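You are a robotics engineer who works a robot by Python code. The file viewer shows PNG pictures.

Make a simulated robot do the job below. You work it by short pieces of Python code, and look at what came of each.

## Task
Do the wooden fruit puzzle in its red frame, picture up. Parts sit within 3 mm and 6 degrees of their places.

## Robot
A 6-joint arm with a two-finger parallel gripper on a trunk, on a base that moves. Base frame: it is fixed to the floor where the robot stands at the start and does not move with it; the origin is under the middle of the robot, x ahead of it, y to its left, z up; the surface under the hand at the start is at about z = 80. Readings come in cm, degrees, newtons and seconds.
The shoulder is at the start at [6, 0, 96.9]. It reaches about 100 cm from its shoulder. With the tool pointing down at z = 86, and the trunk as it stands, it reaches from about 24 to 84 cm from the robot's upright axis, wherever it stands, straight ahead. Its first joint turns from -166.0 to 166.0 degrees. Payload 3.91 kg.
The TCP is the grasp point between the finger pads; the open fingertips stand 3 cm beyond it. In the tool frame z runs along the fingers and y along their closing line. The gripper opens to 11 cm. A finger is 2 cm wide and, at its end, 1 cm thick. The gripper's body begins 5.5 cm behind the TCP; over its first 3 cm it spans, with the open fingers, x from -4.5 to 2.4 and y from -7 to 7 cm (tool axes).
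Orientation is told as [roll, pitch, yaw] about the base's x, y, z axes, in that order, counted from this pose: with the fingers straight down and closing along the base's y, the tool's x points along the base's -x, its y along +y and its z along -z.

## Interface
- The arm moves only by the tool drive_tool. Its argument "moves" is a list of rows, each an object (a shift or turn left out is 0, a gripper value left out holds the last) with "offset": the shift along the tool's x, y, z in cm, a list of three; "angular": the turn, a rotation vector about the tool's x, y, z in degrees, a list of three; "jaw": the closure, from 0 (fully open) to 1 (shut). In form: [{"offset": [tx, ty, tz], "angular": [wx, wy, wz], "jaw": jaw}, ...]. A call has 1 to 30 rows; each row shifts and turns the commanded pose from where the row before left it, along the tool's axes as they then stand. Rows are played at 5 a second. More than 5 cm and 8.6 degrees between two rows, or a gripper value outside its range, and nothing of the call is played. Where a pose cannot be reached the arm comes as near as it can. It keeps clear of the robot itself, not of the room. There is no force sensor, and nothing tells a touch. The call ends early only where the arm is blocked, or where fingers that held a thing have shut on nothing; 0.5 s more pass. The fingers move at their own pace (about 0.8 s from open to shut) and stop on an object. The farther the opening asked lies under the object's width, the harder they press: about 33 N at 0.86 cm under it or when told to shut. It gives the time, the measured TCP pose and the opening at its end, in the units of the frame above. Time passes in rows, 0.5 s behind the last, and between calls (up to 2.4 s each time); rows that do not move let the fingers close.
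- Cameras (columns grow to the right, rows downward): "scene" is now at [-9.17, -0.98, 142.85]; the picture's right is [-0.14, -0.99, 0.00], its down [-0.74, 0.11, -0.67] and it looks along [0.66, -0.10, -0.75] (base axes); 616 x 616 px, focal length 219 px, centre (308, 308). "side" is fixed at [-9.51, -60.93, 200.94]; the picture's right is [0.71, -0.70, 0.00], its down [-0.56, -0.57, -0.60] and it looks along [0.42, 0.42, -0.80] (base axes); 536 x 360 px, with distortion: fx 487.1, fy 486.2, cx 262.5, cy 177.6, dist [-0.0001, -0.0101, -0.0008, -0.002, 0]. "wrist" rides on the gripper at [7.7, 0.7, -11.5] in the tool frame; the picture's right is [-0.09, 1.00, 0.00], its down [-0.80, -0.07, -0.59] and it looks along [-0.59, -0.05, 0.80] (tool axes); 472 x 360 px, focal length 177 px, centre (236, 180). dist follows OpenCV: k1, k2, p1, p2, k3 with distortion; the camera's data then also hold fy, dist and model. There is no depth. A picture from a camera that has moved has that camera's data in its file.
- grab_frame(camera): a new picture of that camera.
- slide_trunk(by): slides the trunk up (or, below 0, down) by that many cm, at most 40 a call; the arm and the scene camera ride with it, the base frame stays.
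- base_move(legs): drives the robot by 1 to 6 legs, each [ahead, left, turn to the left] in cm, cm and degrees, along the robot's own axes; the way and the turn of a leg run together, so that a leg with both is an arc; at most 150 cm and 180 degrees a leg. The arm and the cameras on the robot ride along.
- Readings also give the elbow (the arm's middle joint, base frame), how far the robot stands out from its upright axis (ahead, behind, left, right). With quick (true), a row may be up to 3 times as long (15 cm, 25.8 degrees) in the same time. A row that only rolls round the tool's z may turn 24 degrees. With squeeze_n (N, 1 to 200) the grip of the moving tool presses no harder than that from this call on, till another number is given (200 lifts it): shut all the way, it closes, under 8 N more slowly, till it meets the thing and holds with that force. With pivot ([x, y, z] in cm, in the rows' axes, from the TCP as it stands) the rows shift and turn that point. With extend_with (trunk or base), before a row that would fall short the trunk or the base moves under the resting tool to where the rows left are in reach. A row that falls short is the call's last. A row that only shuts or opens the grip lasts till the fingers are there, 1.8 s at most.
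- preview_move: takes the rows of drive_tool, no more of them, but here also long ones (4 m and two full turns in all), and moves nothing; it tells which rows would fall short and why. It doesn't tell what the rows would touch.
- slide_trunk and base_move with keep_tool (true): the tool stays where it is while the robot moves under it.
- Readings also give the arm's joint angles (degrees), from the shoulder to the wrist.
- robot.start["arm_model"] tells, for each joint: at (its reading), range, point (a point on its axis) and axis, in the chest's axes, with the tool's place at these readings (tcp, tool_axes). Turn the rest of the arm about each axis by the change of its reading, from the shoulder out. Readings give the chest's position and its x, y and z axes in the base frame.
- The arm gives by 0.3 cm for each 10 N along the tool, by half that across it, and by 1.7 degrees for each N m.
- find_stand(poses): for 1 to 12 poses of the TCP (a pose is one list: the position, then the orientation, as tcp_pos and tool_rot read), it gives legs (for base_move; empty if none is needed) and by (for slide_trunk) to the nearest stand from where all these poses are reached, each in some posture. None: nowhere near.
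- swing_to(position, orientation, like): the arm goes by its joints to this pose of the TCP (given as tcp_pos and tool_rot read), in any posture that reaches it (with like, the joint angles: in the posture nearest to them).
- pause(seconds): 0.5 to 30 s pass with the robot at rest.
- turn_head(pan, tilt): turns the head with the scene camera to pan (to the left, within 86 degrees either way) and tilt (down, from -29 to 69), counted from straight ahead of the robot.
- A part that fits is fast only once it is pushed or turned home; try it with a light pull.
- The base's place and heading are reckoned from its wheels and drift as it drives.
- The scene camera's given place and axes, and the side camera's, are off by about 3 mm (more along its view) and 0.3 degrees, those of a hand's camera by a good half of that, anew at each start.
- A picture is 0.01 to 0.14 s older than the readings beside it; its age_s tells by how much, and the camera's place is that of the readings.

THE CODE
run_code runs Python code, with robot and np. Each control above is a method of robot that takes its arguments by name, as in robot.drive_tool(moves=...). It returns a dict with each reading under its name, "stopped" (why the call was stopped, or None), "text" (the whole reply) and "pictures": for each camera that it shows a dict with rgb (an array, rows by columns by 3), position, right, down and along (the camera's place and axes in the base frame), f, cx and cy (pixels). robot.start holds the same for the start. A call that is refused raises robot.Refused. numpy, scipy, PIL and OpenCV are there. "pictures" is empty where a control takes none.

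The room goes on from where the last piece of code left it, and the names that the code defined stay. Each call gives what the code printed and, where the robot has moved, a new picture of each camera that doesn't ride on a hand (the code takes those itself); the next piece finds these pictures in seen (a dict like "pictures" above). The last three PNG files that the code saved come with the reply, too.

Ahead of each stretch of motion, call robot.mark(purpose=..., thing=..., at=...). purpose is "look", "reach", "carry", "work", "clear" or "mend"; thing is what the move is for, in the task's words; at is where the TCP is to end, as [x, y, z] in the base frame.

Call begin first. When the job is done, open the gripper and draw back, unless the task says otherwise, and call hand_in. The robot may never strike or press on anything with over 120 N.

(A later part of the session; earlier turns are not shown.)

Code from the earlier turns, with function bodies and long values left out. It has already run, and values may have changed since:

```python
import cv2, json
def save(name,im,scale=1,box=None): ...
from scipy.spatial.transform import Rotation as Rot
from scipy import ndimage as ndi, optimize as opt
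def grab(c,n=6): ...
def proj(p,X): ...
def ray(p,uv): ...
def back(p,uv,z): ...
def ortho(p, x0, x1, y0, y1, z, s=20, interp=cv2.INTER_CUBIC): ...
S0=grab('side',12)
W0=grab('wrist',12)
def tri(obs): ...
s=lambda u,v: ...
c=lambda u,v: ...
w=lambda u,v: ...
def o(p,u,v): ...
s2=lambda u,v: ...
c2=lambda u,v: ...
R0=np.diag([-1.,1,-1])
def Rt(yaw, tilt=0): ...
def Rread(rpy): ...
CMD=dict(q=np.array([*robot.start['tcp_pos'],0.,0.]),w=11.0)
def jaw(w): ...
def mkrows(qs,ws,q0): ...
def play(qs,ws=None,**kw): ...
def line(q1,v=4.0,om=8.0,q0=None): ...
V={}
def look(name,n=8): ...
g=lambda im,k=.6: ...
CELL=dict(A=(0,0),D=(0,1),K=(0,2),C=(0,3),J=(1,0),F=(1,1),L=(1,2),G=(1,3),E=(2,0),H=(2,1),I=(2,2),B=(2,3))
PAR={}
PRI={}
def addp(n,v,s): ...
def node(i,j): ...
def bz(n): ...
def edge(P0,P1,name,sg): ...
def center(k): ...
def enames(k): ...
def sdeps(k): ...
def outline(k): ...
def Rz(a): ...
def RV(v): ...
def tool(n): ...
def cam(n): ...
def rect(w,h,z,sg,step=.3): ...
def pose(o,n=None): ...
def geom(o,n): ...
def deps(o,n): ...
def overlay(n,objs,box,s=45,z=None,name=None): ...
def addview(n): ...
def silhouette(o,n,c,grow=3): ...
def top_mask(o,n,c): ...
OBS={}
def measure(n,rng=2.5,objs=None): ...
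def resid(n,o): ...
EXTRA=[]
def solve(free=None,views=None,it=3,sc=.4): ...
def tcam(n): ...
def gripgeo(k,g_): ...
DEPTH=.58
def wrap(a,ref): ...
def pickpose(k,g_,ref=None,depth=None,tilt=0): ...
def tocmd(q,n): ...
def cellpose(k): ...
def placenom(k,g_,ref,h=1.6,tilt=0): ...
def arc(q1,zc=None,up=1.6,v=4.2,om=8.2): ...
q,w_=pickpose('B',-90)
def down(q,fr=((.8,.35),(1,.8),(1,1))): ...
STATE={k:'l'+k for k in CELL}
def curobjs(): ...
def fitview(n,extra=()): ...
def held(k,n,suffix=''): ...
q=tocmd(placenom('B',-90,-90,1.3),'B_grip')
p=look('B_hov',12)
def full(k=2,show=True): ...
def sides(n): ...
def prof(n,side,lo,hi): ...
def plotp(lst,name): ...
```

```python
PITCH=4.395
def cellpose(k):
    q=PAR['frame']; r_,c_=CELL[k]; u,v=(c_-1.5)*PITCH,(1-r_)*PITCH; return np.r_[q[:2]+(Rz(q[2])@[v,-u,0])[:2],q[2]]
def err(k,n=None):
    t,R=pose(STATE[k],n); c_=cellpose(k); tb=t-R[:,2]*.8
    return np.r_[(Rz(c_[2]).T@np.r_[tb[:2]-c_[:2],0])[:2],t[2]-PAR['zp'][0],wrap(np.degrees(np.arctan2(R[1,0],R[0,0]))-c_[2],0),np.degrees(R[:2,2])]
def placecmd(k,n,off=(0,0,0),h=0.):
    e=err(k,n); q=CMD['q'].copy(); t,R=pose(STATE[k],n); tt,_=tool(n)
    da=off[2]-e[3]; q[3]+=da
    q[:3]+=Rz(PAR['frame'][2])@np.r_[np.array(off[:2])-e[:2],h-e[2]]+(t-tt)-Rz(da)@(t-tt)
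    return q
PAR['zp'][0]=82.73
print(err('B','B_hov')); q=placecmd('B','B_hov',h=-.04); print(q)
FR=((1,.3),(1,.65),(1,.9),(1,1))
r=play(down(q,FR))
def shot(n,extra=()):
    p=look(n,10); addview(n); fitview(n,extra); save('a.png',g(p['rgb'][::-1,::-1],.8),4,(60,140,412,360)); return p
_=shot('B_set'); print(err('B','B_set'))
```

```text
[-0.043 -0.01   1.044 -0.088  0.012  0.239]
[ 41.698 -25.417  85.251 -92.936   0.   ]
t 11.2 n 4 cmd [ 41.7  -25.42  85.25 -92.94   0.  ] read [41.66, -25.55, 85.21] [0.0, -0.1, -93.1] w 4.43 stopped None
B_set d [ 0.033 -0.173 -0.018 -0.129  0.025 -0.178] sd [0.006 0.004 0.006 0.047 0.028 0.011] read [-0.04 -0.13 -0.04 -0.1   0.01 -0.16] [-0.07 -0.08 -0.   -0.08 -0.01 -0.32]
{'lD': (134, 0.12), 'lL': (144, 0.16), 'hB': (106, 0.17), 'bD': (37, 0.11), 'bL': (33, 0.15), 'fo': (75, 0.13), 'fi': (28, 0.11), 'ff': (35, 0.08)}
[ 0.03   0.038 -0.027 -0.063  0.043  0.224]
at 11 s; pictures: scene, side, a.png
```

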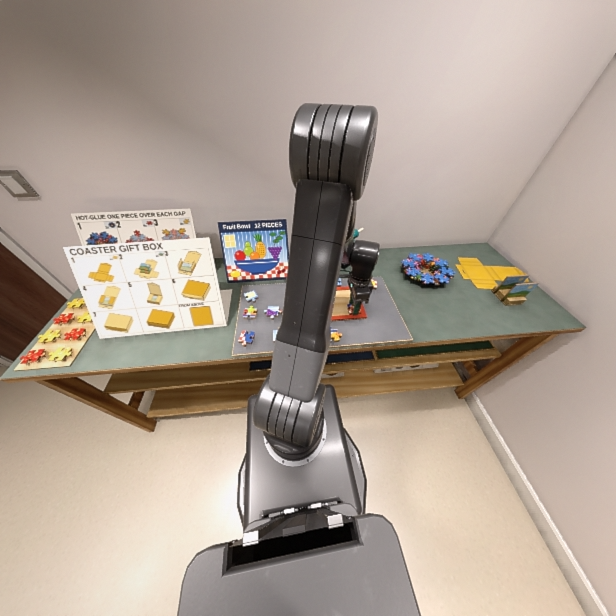

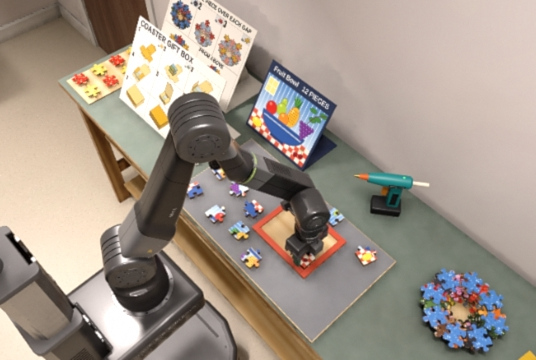

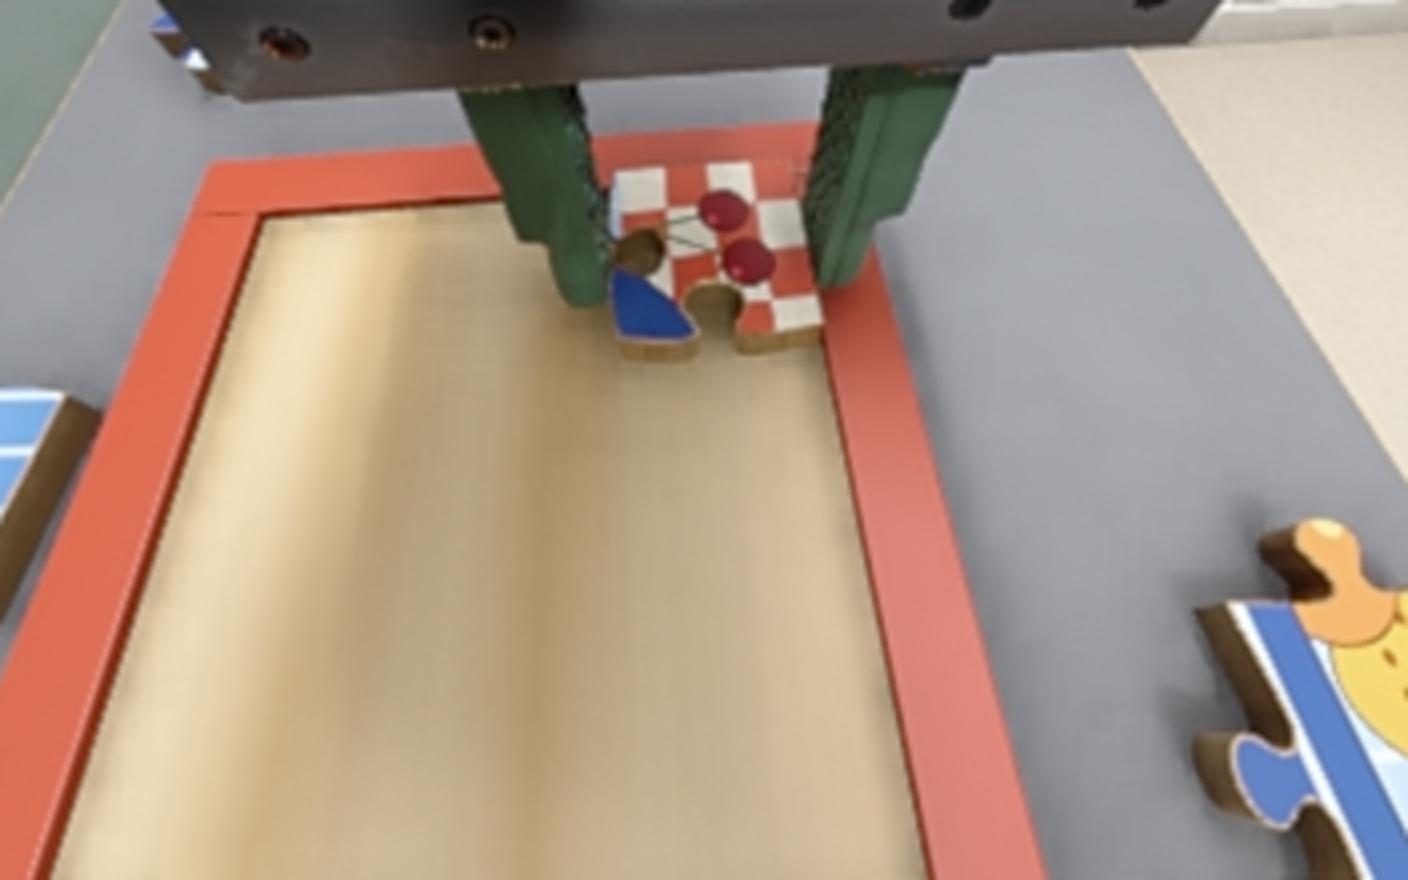

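```python
NAME=dict(A='window corner piece',B='cherry corner piece',C='leaf corner piece',D='pear-top edge piece',E='lemon corner piece',F='pear middle piece',G='grape edge piece',H='left bowl edge piece',I='right bowl edge piece',J='apple edge piece',K='pineapple-crown edge piece',L='pineapple middle piece')
def mark(pu,k,q): robot.mark(purpose=pu,thing=NAME[k]+' of the fruit puzzle',at=np.round(q[:3],2).tolist())
def release(k,n,w,suffix=''):
    mark('clear',k,CMD['q'][:3]+[0,0,1.6])
    r=play([CMD['q']],[w])
    t,R=pose(STATE[k],n); o='p'+k+suffix; addp(o,np.r_[t[:2],np.degrees(np.arctan2(R[1,0],R[0,0]))],[.2,.2,3]); STATE[k]=o
    shot(k+suffix+'_rel',[o]); print('placed',k,err(k))
def goto_pick(k,g_,n,ref=None,zc=None,h=2.6,tilt=0,extra=1.4):
    q,w_=pickpose(k,g_,ref,tilt=tilt); q=tocmd(q,n); mark('reach',k,q); q[2]+=h
    qs=arc(q,zc); ws=[None]+[w_+extra]*(len(qs)-1)
    r=play(qs,ws); shot(k+'_pre')
release('B','B_set',5.8)
goto_pick('C',-90,'B_rel',zc=89)
sd=full(); print(err('B'))
_=overlay('C_pre',[o for o in curobjs() if o[0]!='b'],(38,62,-30,8),36,name='b.png')
```

```text
t 12.0 n 1 cmd [ 41.7  -25.42  85.25 -92.94   0.  ] read [41.59, -25.49, 85.17] [0.0, -0.1, -93.1] w 5.78 stopped None
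B_rel d [ 0.011 -0.112 -0.097 -0.105  0.009 -0.191] sd [0.006 0.004 0.006 0.042 0.027 0.011] read [-0.11 -0.07 -0.08 -0.1   0.01 -0.16] [ 0.02 -0.08 -0.06 -0.09  0.06 -0.27]
pB [ 41.619 -25.717  -3.147] [0.008 0.008 0.234]
{'lD': (131, 0.11), 'lL': (146, 0.15), 'pB': (146, 0.19), 'bD': (38, 0.11), 'bL': (34, 0.18), 'fo': (76, 0.13), 'fi': (28, 0.14), 'ff': (43, 0.05)}
placed B [ 0.024  0.077  0.    -0.238  0.     0.   ]
t 14.7 n 8 cmd [ 54.65  -4.51  87.23 -91.35   0.  ] read [54.67, -4.61, 87.31] [0.0, 0.1, -91.3] w 5.78 stopped None
C_pre d [ 0.048 -0.108  0.021  0.187  0.093  0.082] sd [0.005 0.008 0.01  0.038 0.03  0.021] read [ 0.02 -0.1   0.08  0.1  -0.    0.05] [-0.07 -0.15 -0.09  0.16  0.01  0.01]
{'lK': (172, 0.17), 'lC': (152, 0.13), 'lJ': (82, 0.22), 'lL': (92, 0.34), 'lG': (160, 0.19), 'lH': (172, 0.28), 'bK': (55, 0.13), 'bC': (12, 0.24), 'bJ': (34, 0.12), 'bL': (23, 0.18), 'bG': (35, 0.17), 'bH': (49, 0.17), 'fo': (35, 0.13), 'fi': (19, 0.13)}
mount [ 0.217  0.132 -0.001  0.192 -0.112  0.026] [0.039 0.033 0.029 0.046 0.049 0.096]
shape [4.383 4.372 0.052 0.126 0.128 0.11  0.305 0.202 0.197] [0.008 0.008 0.002 0.009 0.004 0.008 0.01  0.008 0.012]
zl [82.128] [0.045]
th [1.158] [0.005]
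zp [82.738] [0.061]
frame [ 46.284 -19.398  -2.944] [0.041 0.046 0.094]
fsz [17.618 13.187  1.703 81.931  0.361  0.   ] [0.037 0.027 0.009 0.047 0.006 0.02 ]
bias [ 0.306 -0.285] [0.022 0.069]
[ 0.026  0.073  0.    -0.104  0.     0.   ]
at 15 s; pictures: scene, side, a.png, b.png
```

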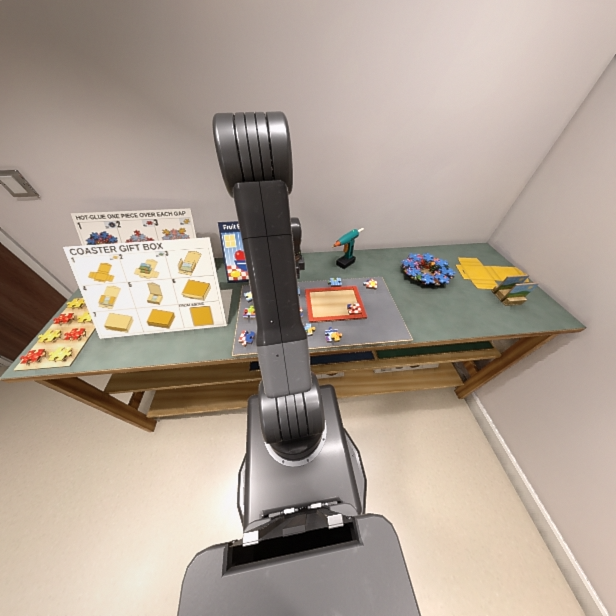

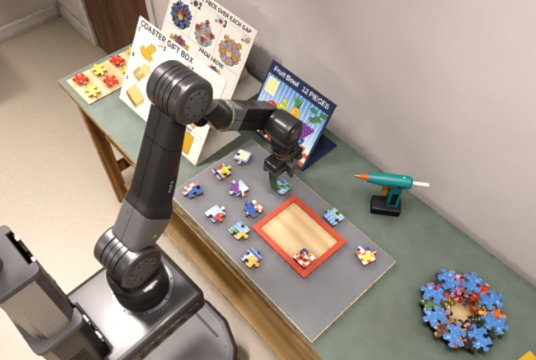

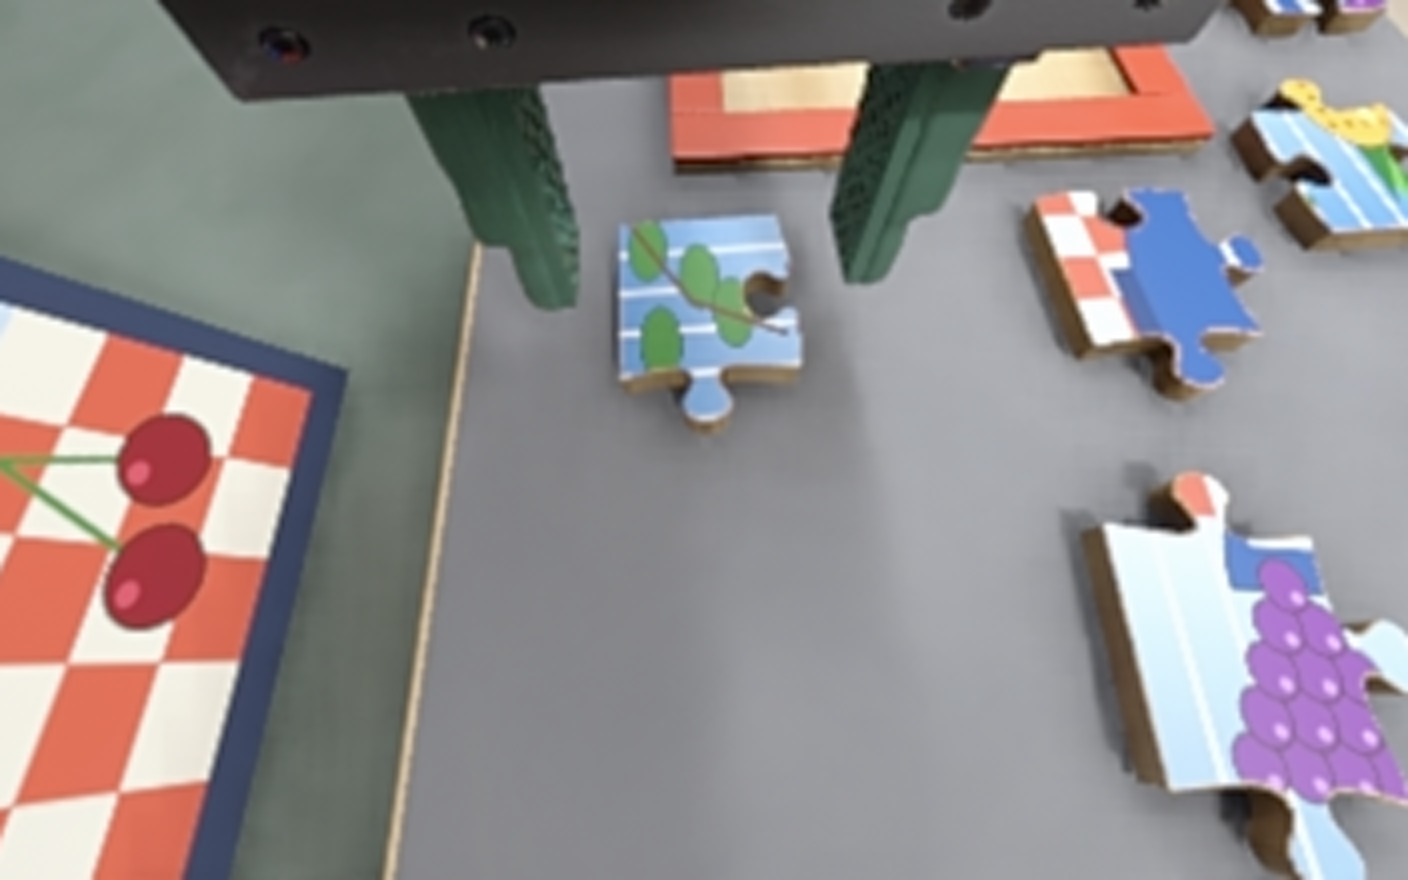

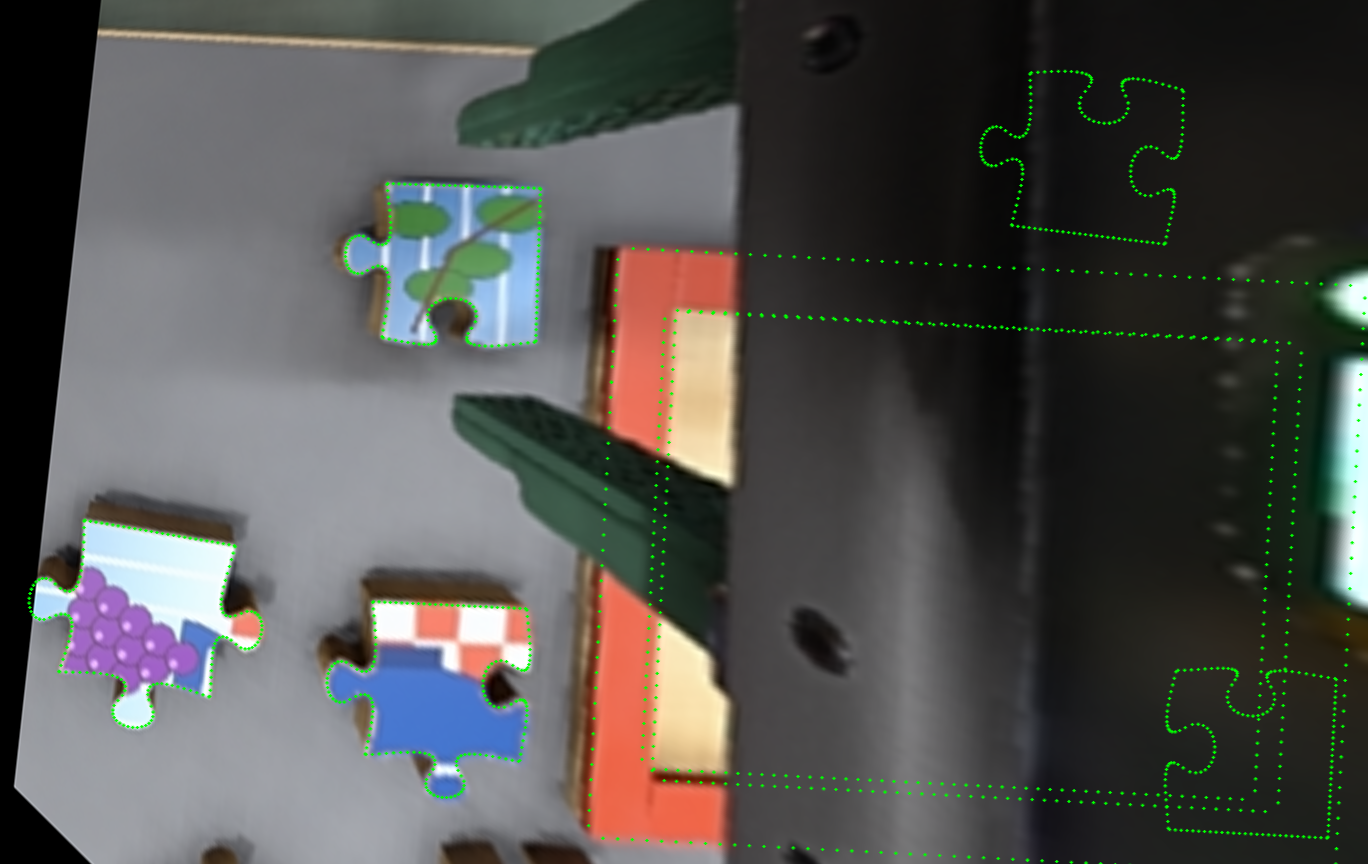

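```python
def pick(k,g_,tilt=0,sq=14,depth=None):
    q,w_=pickpose(k,g_,tilt=tilt,depth=depth); q=tocmd(q,k+'_pre'); mark('reach',k,q)
    r=play(down(q)+[q],[None]*3+[0.],squeeze_n=sq); print('expected width',w_)
    p=look(k+'_grip',10); addview(k+'_grip'); held(k,k+'_grip')
    save('b.png',g(p['rgb'][::-1,::-1],.8),5,(130,150,350,290))
    return abs(r['gripper_width']-w_)<.25
DM=np.array([.02,-.13,-.02,0,0])
def carry(k,g_,ref,h=1.3,zc=88.5,tilt=0,off=(0,0,0)):
    hq=PAR[STATE[k]]; c_=cellpose(k); Rr=Rt(0,tilt)@R0@RV([hq[3],hq[4],0])@Rz(hq[5])
    yaw=wrap(c_[2]+off[2]-np.degrees(np.arctan2(Rr[1,0],Rr[0,0])),ref)
    q=np.r_[np.r_[c_[:2],PAR['zp'][0]]+Rz(c_[2])@[off[0],off[1],0]-Rt(yaw,tilt)@R0@hq[:3],yaw,tilt]-DM
    mark('carry',k,q); q[2]+=h
    r=play(arc(q,zc)); shot(k+'_hov'); print('hover err',err(k,k+'_hov'))
if pick('C',-90):
    carry('C',-90,-90,h=1.0,zc=88)
```

```text
t 16.9 n 4 cmd [ 54.63  -4.51  84.52 -91.82   0.  ] read [54.5, -4.77, 84.61] [0.0, 0.1, -91.7] w 4.41 stopped None
expected width 4.43442245174374
C_grip d [-0.006 -0.173  0.025  0.13   0.046  0.005] sd [0.007 0.008 0.016 0.043 0.044 0.029] read [-0.13 -0.26  0.09  0.1  -0.    0.12] [ 0.07 -0.11  0.11  0.1  -0.02  0.  ]
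hC [ 0.198  0.089 -2.413 -0.125 -0.181 89.941] [0.014 0.01  0.024 0.344 0.284 0.226]
{'lK': (172, 0.16), 'hC': (107, 0.18), 'lL': (101, 0.22), 'lG': (152, 0.2), 'lH': (172, 0.18), 'bK': (57, 0.17), 'bJ': (24, 0.24), 'bL': (27, 0.14), 'bG': (22, 0.35), 'bH': (52, 0.13)}
t 19.0 n 8 cmd [ 50.24 -25.88  86.17 -92.89   0.  ] read [50.02, -26.05, 86.06] [0.0, -0.1, -92.6] w 4.41 stopped None
C_hov d [-0.045 -0.143 -0.059 -0.159  0.134  0.189] sd [0.007 0.006 0.007 0.049 0.043 0.022] read [-0.22 -0.17 -0.11 -0.1   0.    0.29] [-0.07 -0.12 -0.03 -0.12  0.12  0.19]
{'lD': (172, 0.16), 'hC': (106, 0.2), 'pB': (145, 0.16), 'bD': (12, 0.22), 'bL': (24, 0.25), 'fo': (83, 0.12), 'fi': (26, 0.12), 'ff': (26, 0.11)}
hover err [-0.073 -0.028  0.962  0.189  0.267  0.335]
at 19 s; pictures: scene, side, b.png, a.png
```

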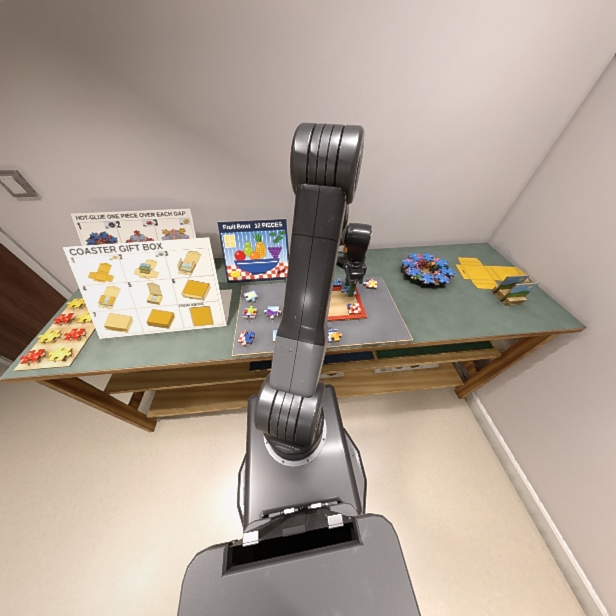

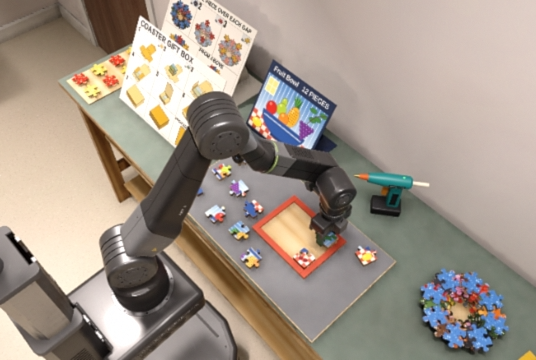

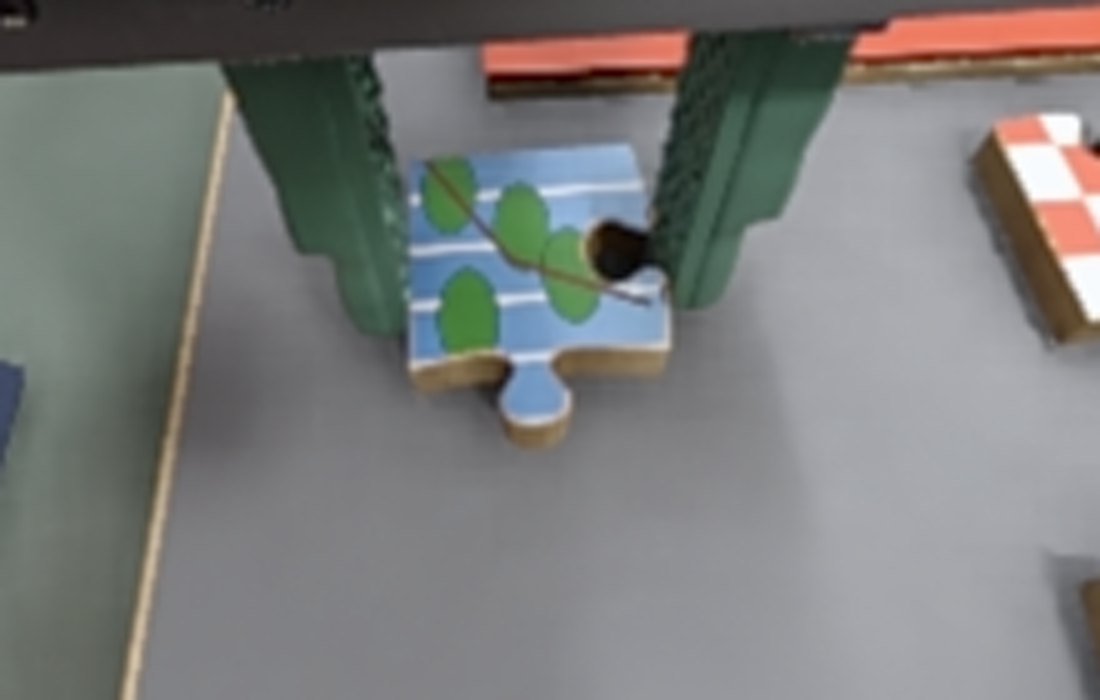

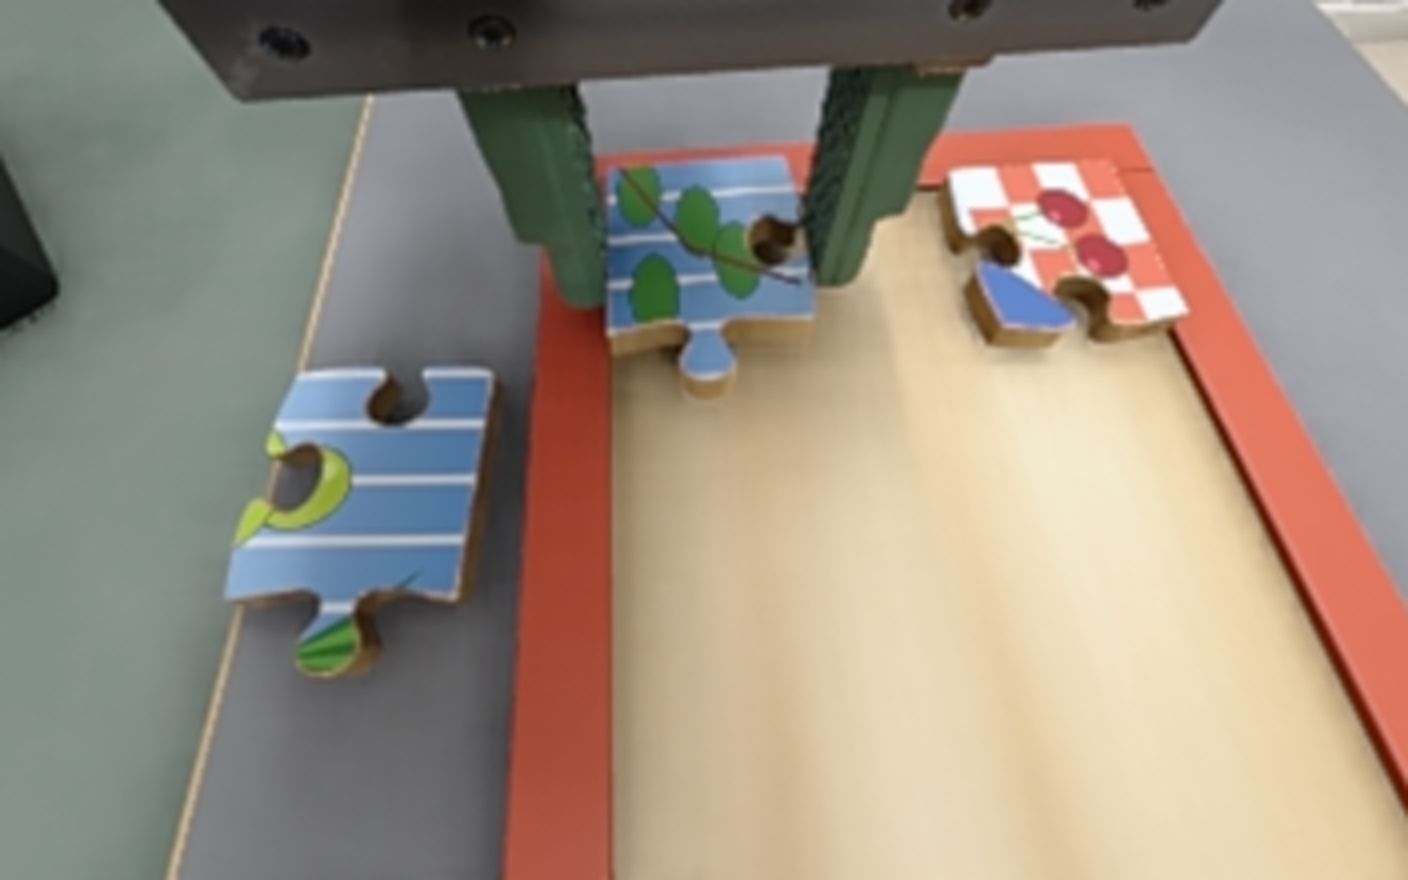

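```python
sd=full(); print('B',err('B'),'C',err('C','C_hov'))
for n in V: print(n,PAR['v'+n])
DM[:3]=np.mean([PAR['v'+n][:3] for n in V],0); print(DM)
def lower(k,n,off=(0,0,0),h=-.03,name=None,fr=FR,reg=.5):
    q=placecmd(k,n,off,h); q[:3]+=reg*(PAR['v'+n][:3]-DM[:3]); q[3]+=reg*PAR['v'+n][5]*.5
    mark('carry',k,q); r=play(down(q,fr)); name=name or k+'_set'; shot(name); print('set err',err(k,name))
lower('C','C_hov',(.01,.04,0))
```

```text
mount [ 0.223  0.14   0.001  0.217 -0.122  0.06 ] [0.035 0.03  0.029 0.042 0.043 0.087]
shape [4.381 4.371 0.055 0.129 0.129 0.112 0.304 0.198 0.205] [0.007 0.007 0.002 0.008 0.003 0.008 0.01  0.007 0.011]
zl [82.14] [0.042]
th [1.164] [0.004]
zp [82.758] [0.045]
frame [ 46.262 -19.385  -2.962] [0.036 0.039 0.085]
fsz [17.637 13.185  1.696 81.957  0.362  0.   ] [0.032 0.025 0.008 0.043 0.005 0.02 ]
bias [ 0.335 -0.256] [0.021 0.067]
B [ 0.033  0.064  0.    -0.256  0.     0.   ] C [-0.072 -0.035  0.971  0.116  0.4    0.415]
w0 [ 0.041 -0.06  -0.088 -0.06   0.096 -0.01 ]
w1 [-0.039 -0.106 -0.062  0.101  0.07   0.129]
B_pre [ 0.009 -0.204 -0.005 -0.075 -0.063  0.144]
B_grip [ 0.011 -0.186  0.095  0.068  0.02   0.102]
B_hov [-0.065 -0.185 -0.016 -0.148 -0.019 -0.126]
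B_set [-0.03  -0.149 -0.001 -0.143  0.015 -0.19 ]
B_rel [-0.05  -0.089 -0.078 -0.128  0.012 -0.204]
C_pre [-0.023 -0.106  0.031  0.173  0.023  0.072]
C_grip [-0.027 -0.177  0.025  0.12   0.024  0.028]
C_hov [-0.072 -0.15  -0.045 -0.138  0.098  0.204]
[-0.025 -0.141 -0.014  0.     0.   ]
t 20.8 n 4 cmd [ 50.3  -25.81  85.16 -92.95   0.  ] read [50.22, -25.91, 85.16] [-0.1, -0.2, -93.1] w 4.41 stopped None
C_set d [-0.088 -0.134 -0.005 -0.175  0.155 -0.261] sd [0.006 0.005 0.007 0.047 0.049 0.026] read [-0.08 -0.1   0.   -0.19  0.11 -0.15] [-0.03 -0.13  0.01 -0.1   0.15 -0.31]
{'lD': (172, 0.13), 'hC': (107, 0.13), 'pB': (142, 0.17), 'bD': (13, 0.14), 'fo': (82, 0.13), 'fi': (26, 0.09), 'ff': (26, 0.13)}
set err [-0.035  0.047 -0.006 -0.415  0.46   0.448]
at 21 s; pictures: scene, side, a.png
```

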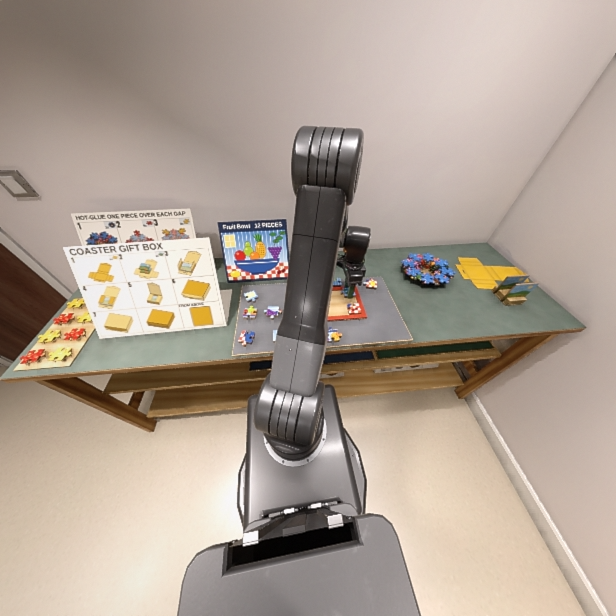

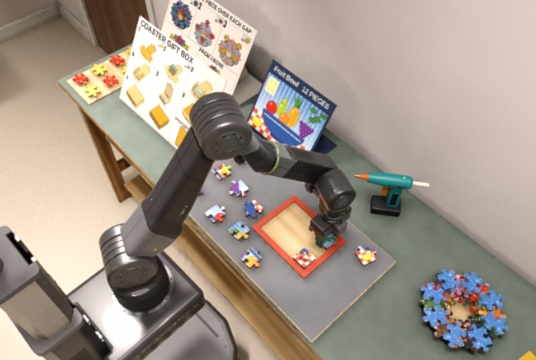

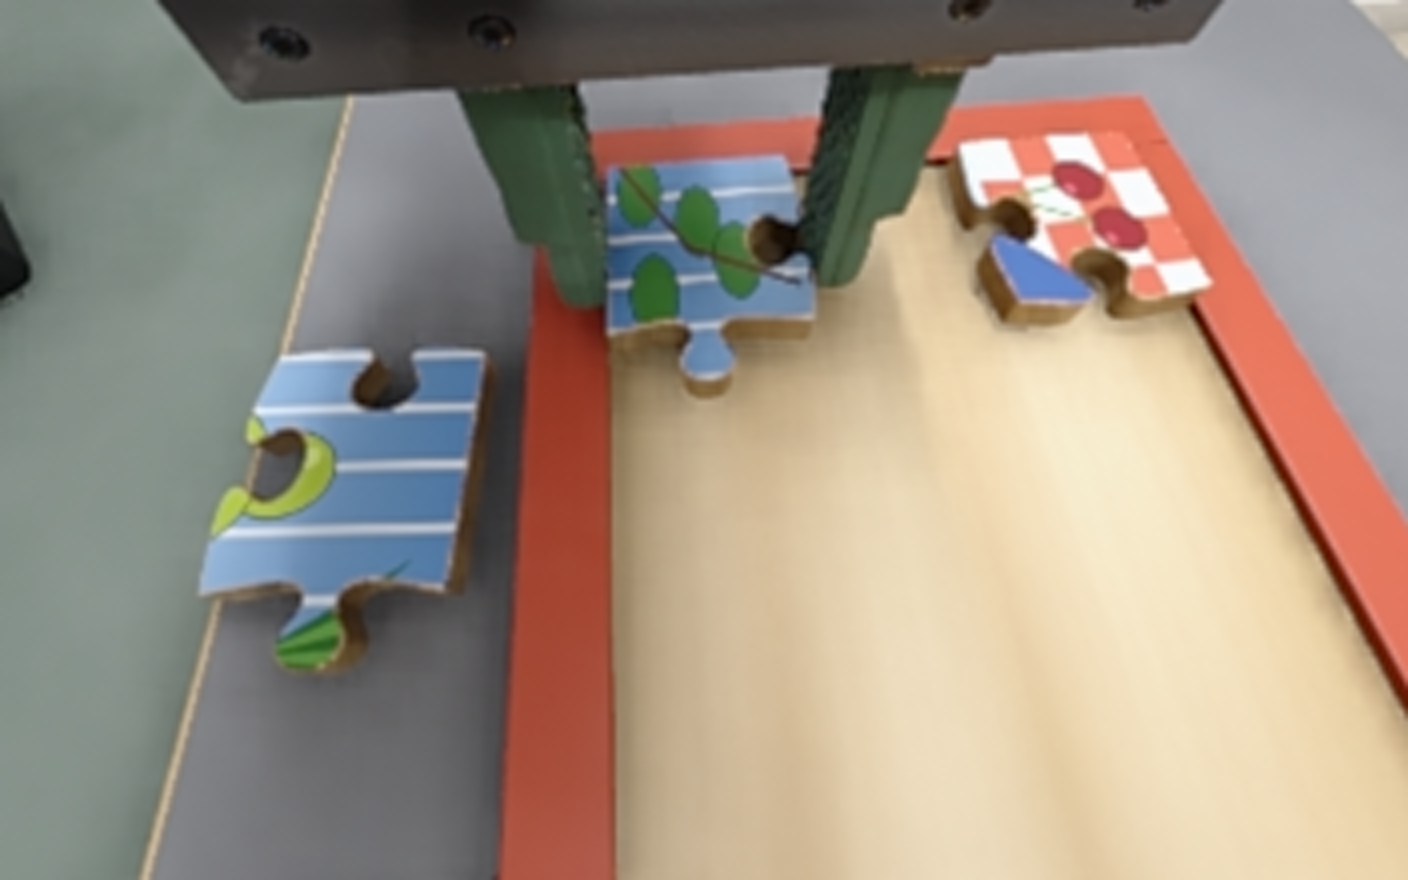

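```python
def release(k,n,w,suffix='',nudge=None):
    mark('clear',k,CMD['q'][:3]+[0,0,1.6])
    if nudge is None: r=play([CMD['q']],[w])
    else:
        q=CMD['q'].copy(); q[:3]+=Rz(PAR['frame'][2])@np.array(nudge[:3]); q[3]+=nudge[3]; r=play([q,q],[None,w])
    t,R=pose(STATE[k],n); o='p'+k+suffix; addp(o,np.r_[t[:2],np.degrees(np.arctan2(R[1,0],R[0,0]))],[.2,.2,3]); STATE[k]=o
    shot(k+suffix+'_rel',[o]); print('placed',k,err(k))
release('C','C_set',6.9,nudge=(.035,-.01,0,.2))
Sx=grab('side',8); Cx=grab('scene',8)
def side_view(p,t,R,s=30):
    # image of the tool's x-z plane (x forward to the right)
    xs=-14+(np.arange(24*s)+.5)/s; zs=26-(np.arange(31*s)+.5)/s
    X=np.stack(np.broadcast_arrays(xs[None,:],0.,zs[:,None]),-1)@(R@R0).T+t
    uv=(proj(p,X)-.5).astype(np.float32); im=np.ascontiguousarray(g(cv2.remap(p['rgb'].astype(np.float32),uv[...,0],uv[...,1],cv2.INTER_CUBIC)).astype(np.uint8))
    for x in(-10,-7.7,0,4.5): cv2.line(im,(int((x+14)*s),0),(int((x+14)*s),31*s),(0,255,0),1)
    for z in(-3,5.5,11.5): cv2.line(im,(0,int((26-z)*s)),(24*s,int((26-z)*s)),(0,255,255),1)
    return im
t,R=tool('C_rel')
save('b.png',np.hstack([side_view(Cx,t,R),side_view(Sx,t,R)]))
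print('glue tip',tri([s2(813,543),c2(615,221)]))
for n in['w0','w1']: print(proj(cam(n),[64.36,-21.62,94.26]))
save('c.png',np.hstack([cv2.resize(g(W0['rgb'][210:290,0:80]),None,fx=8,fy=8,interpolation=cv2.INTER_CUBIC),cv2.resize(g(V['w1']['rgb'][220:300,30:110]),None,fx=8,fy=8,interpolation=cv2.INTER_CUBIC)]))
```

```text
t 21.7 n 2 cmd [ 50.33 -25.82  85.16 -92.75   0.  ] read [50.33, -25.9, 85.26] [-0.2, -0.1, -92.7] w 6.93 stopped None
C_rel d [-0.077 -0.084  0.012 -0.126  0.187  0.059] sd [0.007 0.005 0.006 0.046 0.05  0.027] read [-0.   -0.08  0.1  -0.09  0.2   0.05] [ 0.1  -0.09 -0.02  0.1   0.22  0.02]
pC [ 50.31  -26.135  -2.696] [0.008 0.007 0.177]
{'lD': (172, 0.16), 'pC': (152, 0.14), 'pB': (119, 0.14), 'bD': (13, 0.18), 'fo': (82, 0.12), 'fi': (26, 0.11), 'ff': (26, 0.09)}
placed C [-0.003  0.061  0.     0.266  0.     0.   ]
glue tip (array([ 64.32, -21.49,  94.21]), [array([-0. , -0.6]), array([0.3, 0.3])])
[ 24.676 250.782]
[ 76.031 261.794]
at 22 s; pictures: scene, side, a.png, b.png, c.png
```

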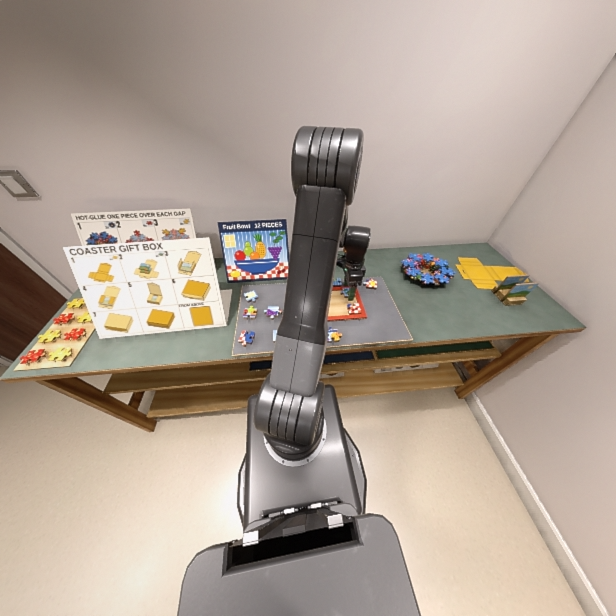

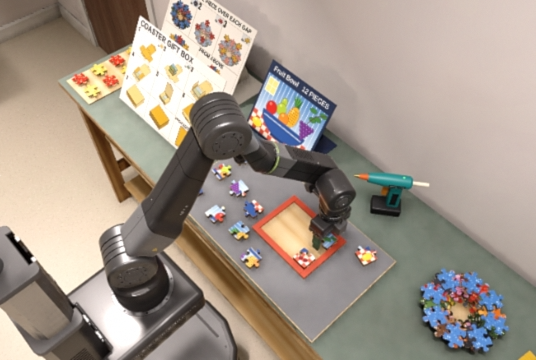

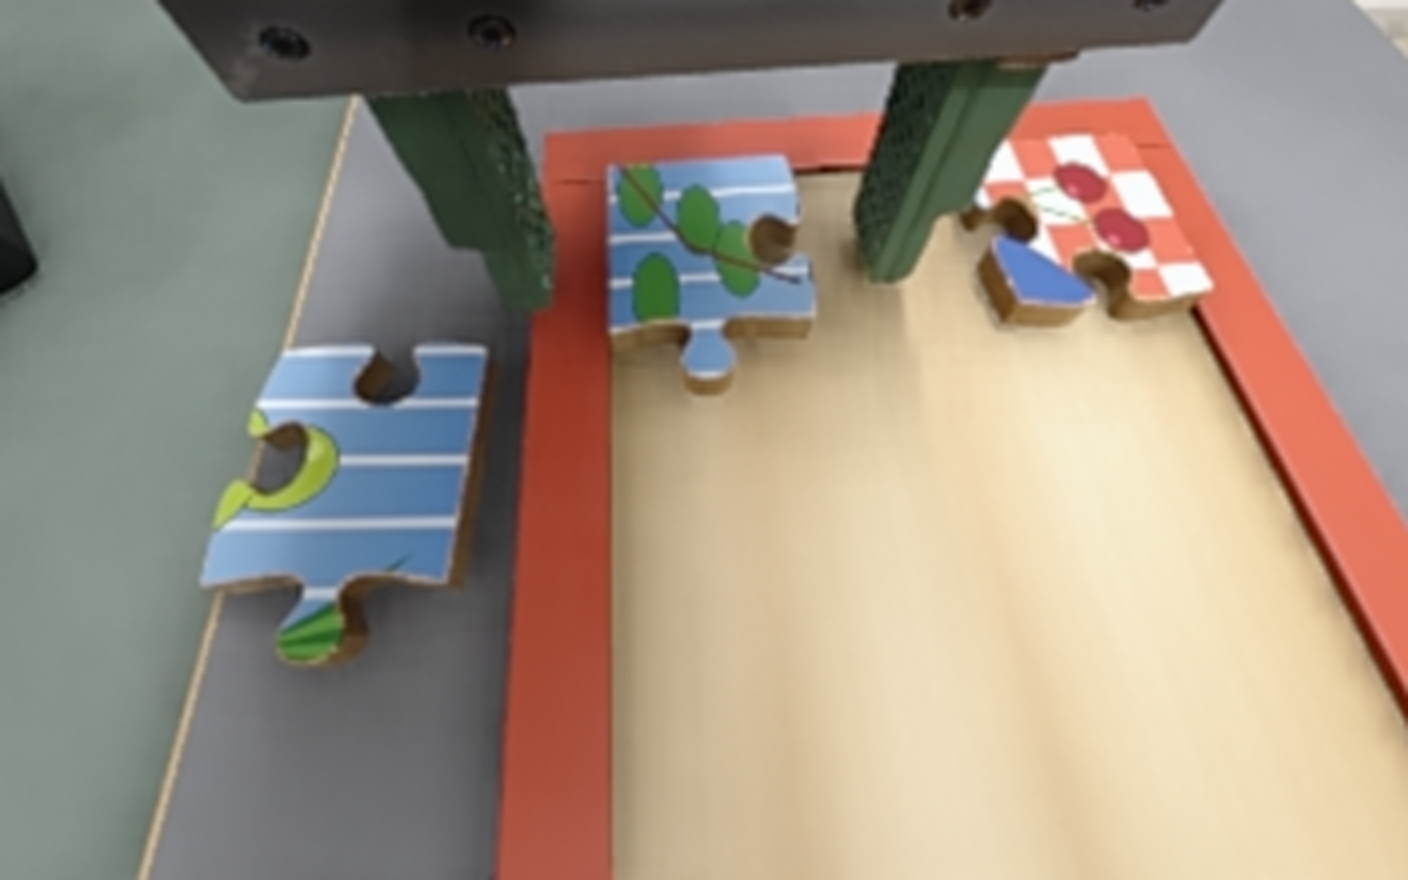

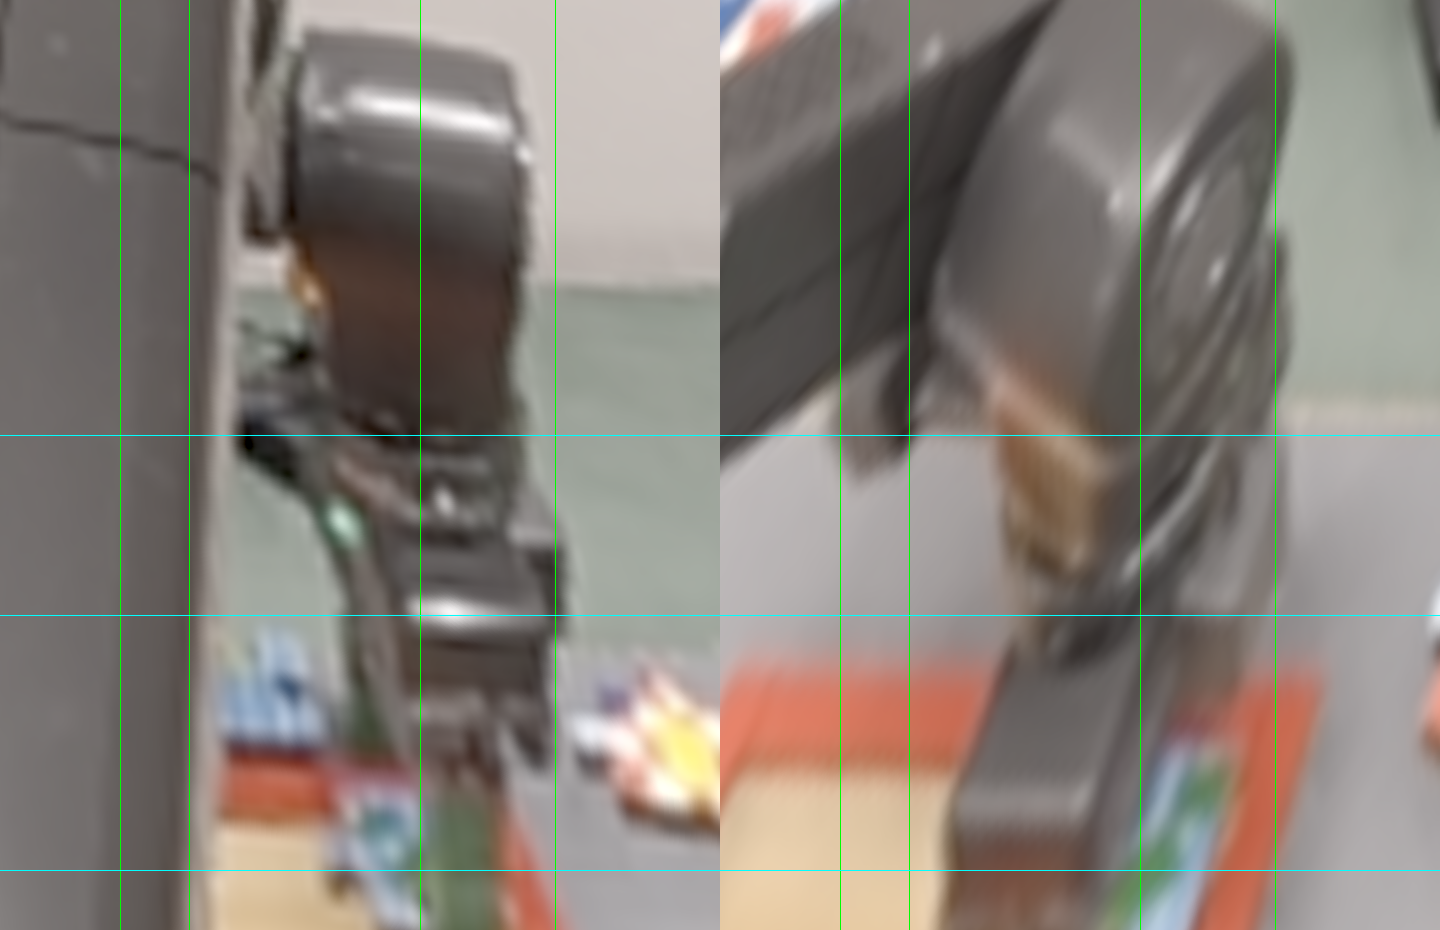

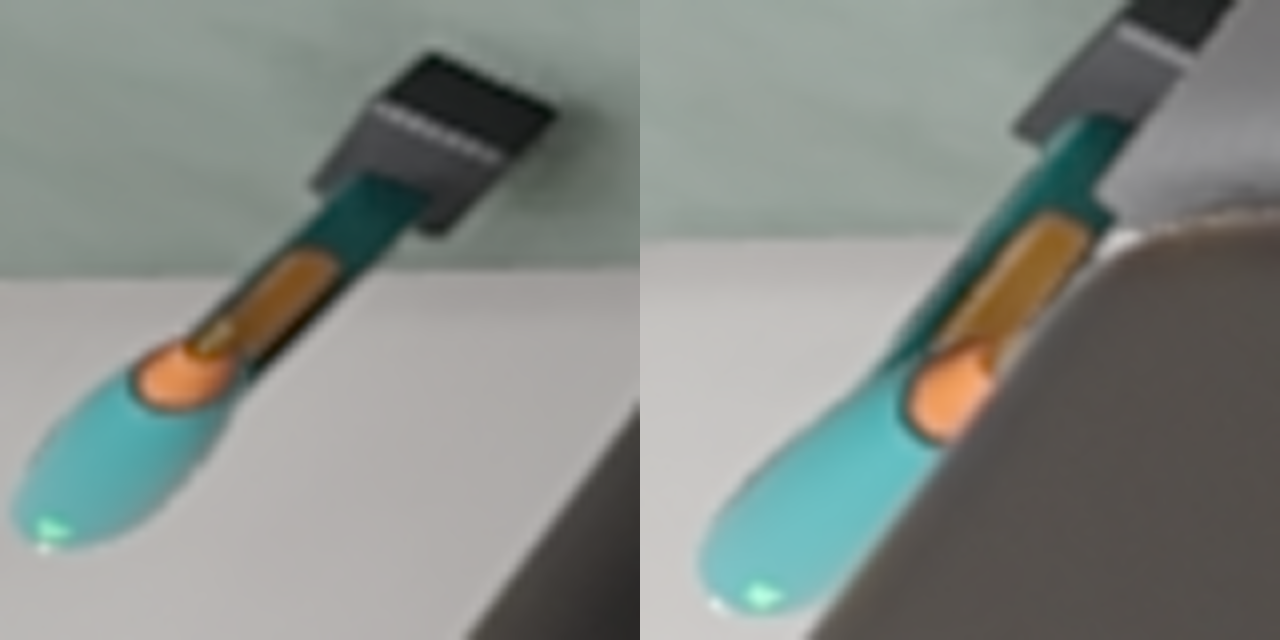

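```python
print('glue tip',tri([s2(813,543),c2(615,221),(cam('w0'),np.array([28.6,250.4]))]))
print('glue tip',tri([s2(813,543),(cam('w0'),np.array([28.6,250.4]))]))
print('glue tip',tri([c2(615,221),(cam('w0'),np.array([28.6,250.4]))]))
print('led',tri([s2(1017,551),c2(741,122),(cam('w0'),np.array([50/8,210+528/8])),(cam('w1'),np.array([30+122/8,220+594/8]))]))
save('a.png',g(Cx['rgb']),24,(325,222,370,258)); save('b.png',g(S0['rgb']),24,(345,162,390,195))
print(pickpose('D',180),placenom('D',180,-180),gripgeo('D',180))
```

```text
glue tip (array([ 64.68, -21.43,  93.91]), [array([ 0.5, -0.8]), array([-0.1,  0.5]), array([-0.7, -0.2])])
glue tip (array([ 64.66, -21.39,  93.79]), [array([ 0.3, -0.6]), array([-0.2, -0.7])])
glue tip (array([ 64.97, -21.56,  93.86]), [array([0. , 0.2]), array([-0.1,  0.3])])
led (array([ 72.53, -32.14,  95.91]), [array([ 0.1, -1.1]), array([0.2, 0.4]), array([-0. , -0.1]), array([-0.1, -0.3])])
(array([ 57.501, -21.979,  84.56 ,  -6.988,   0.   ]), np.float64(5.505458875481761)) [  50.872  -17.915   86.778 -182.962    0.   ] (array([-0.133,  0.492,  0.   ]), np.float64(5.505458875481761))
at 22 s; pictures: a.png, b.png
```

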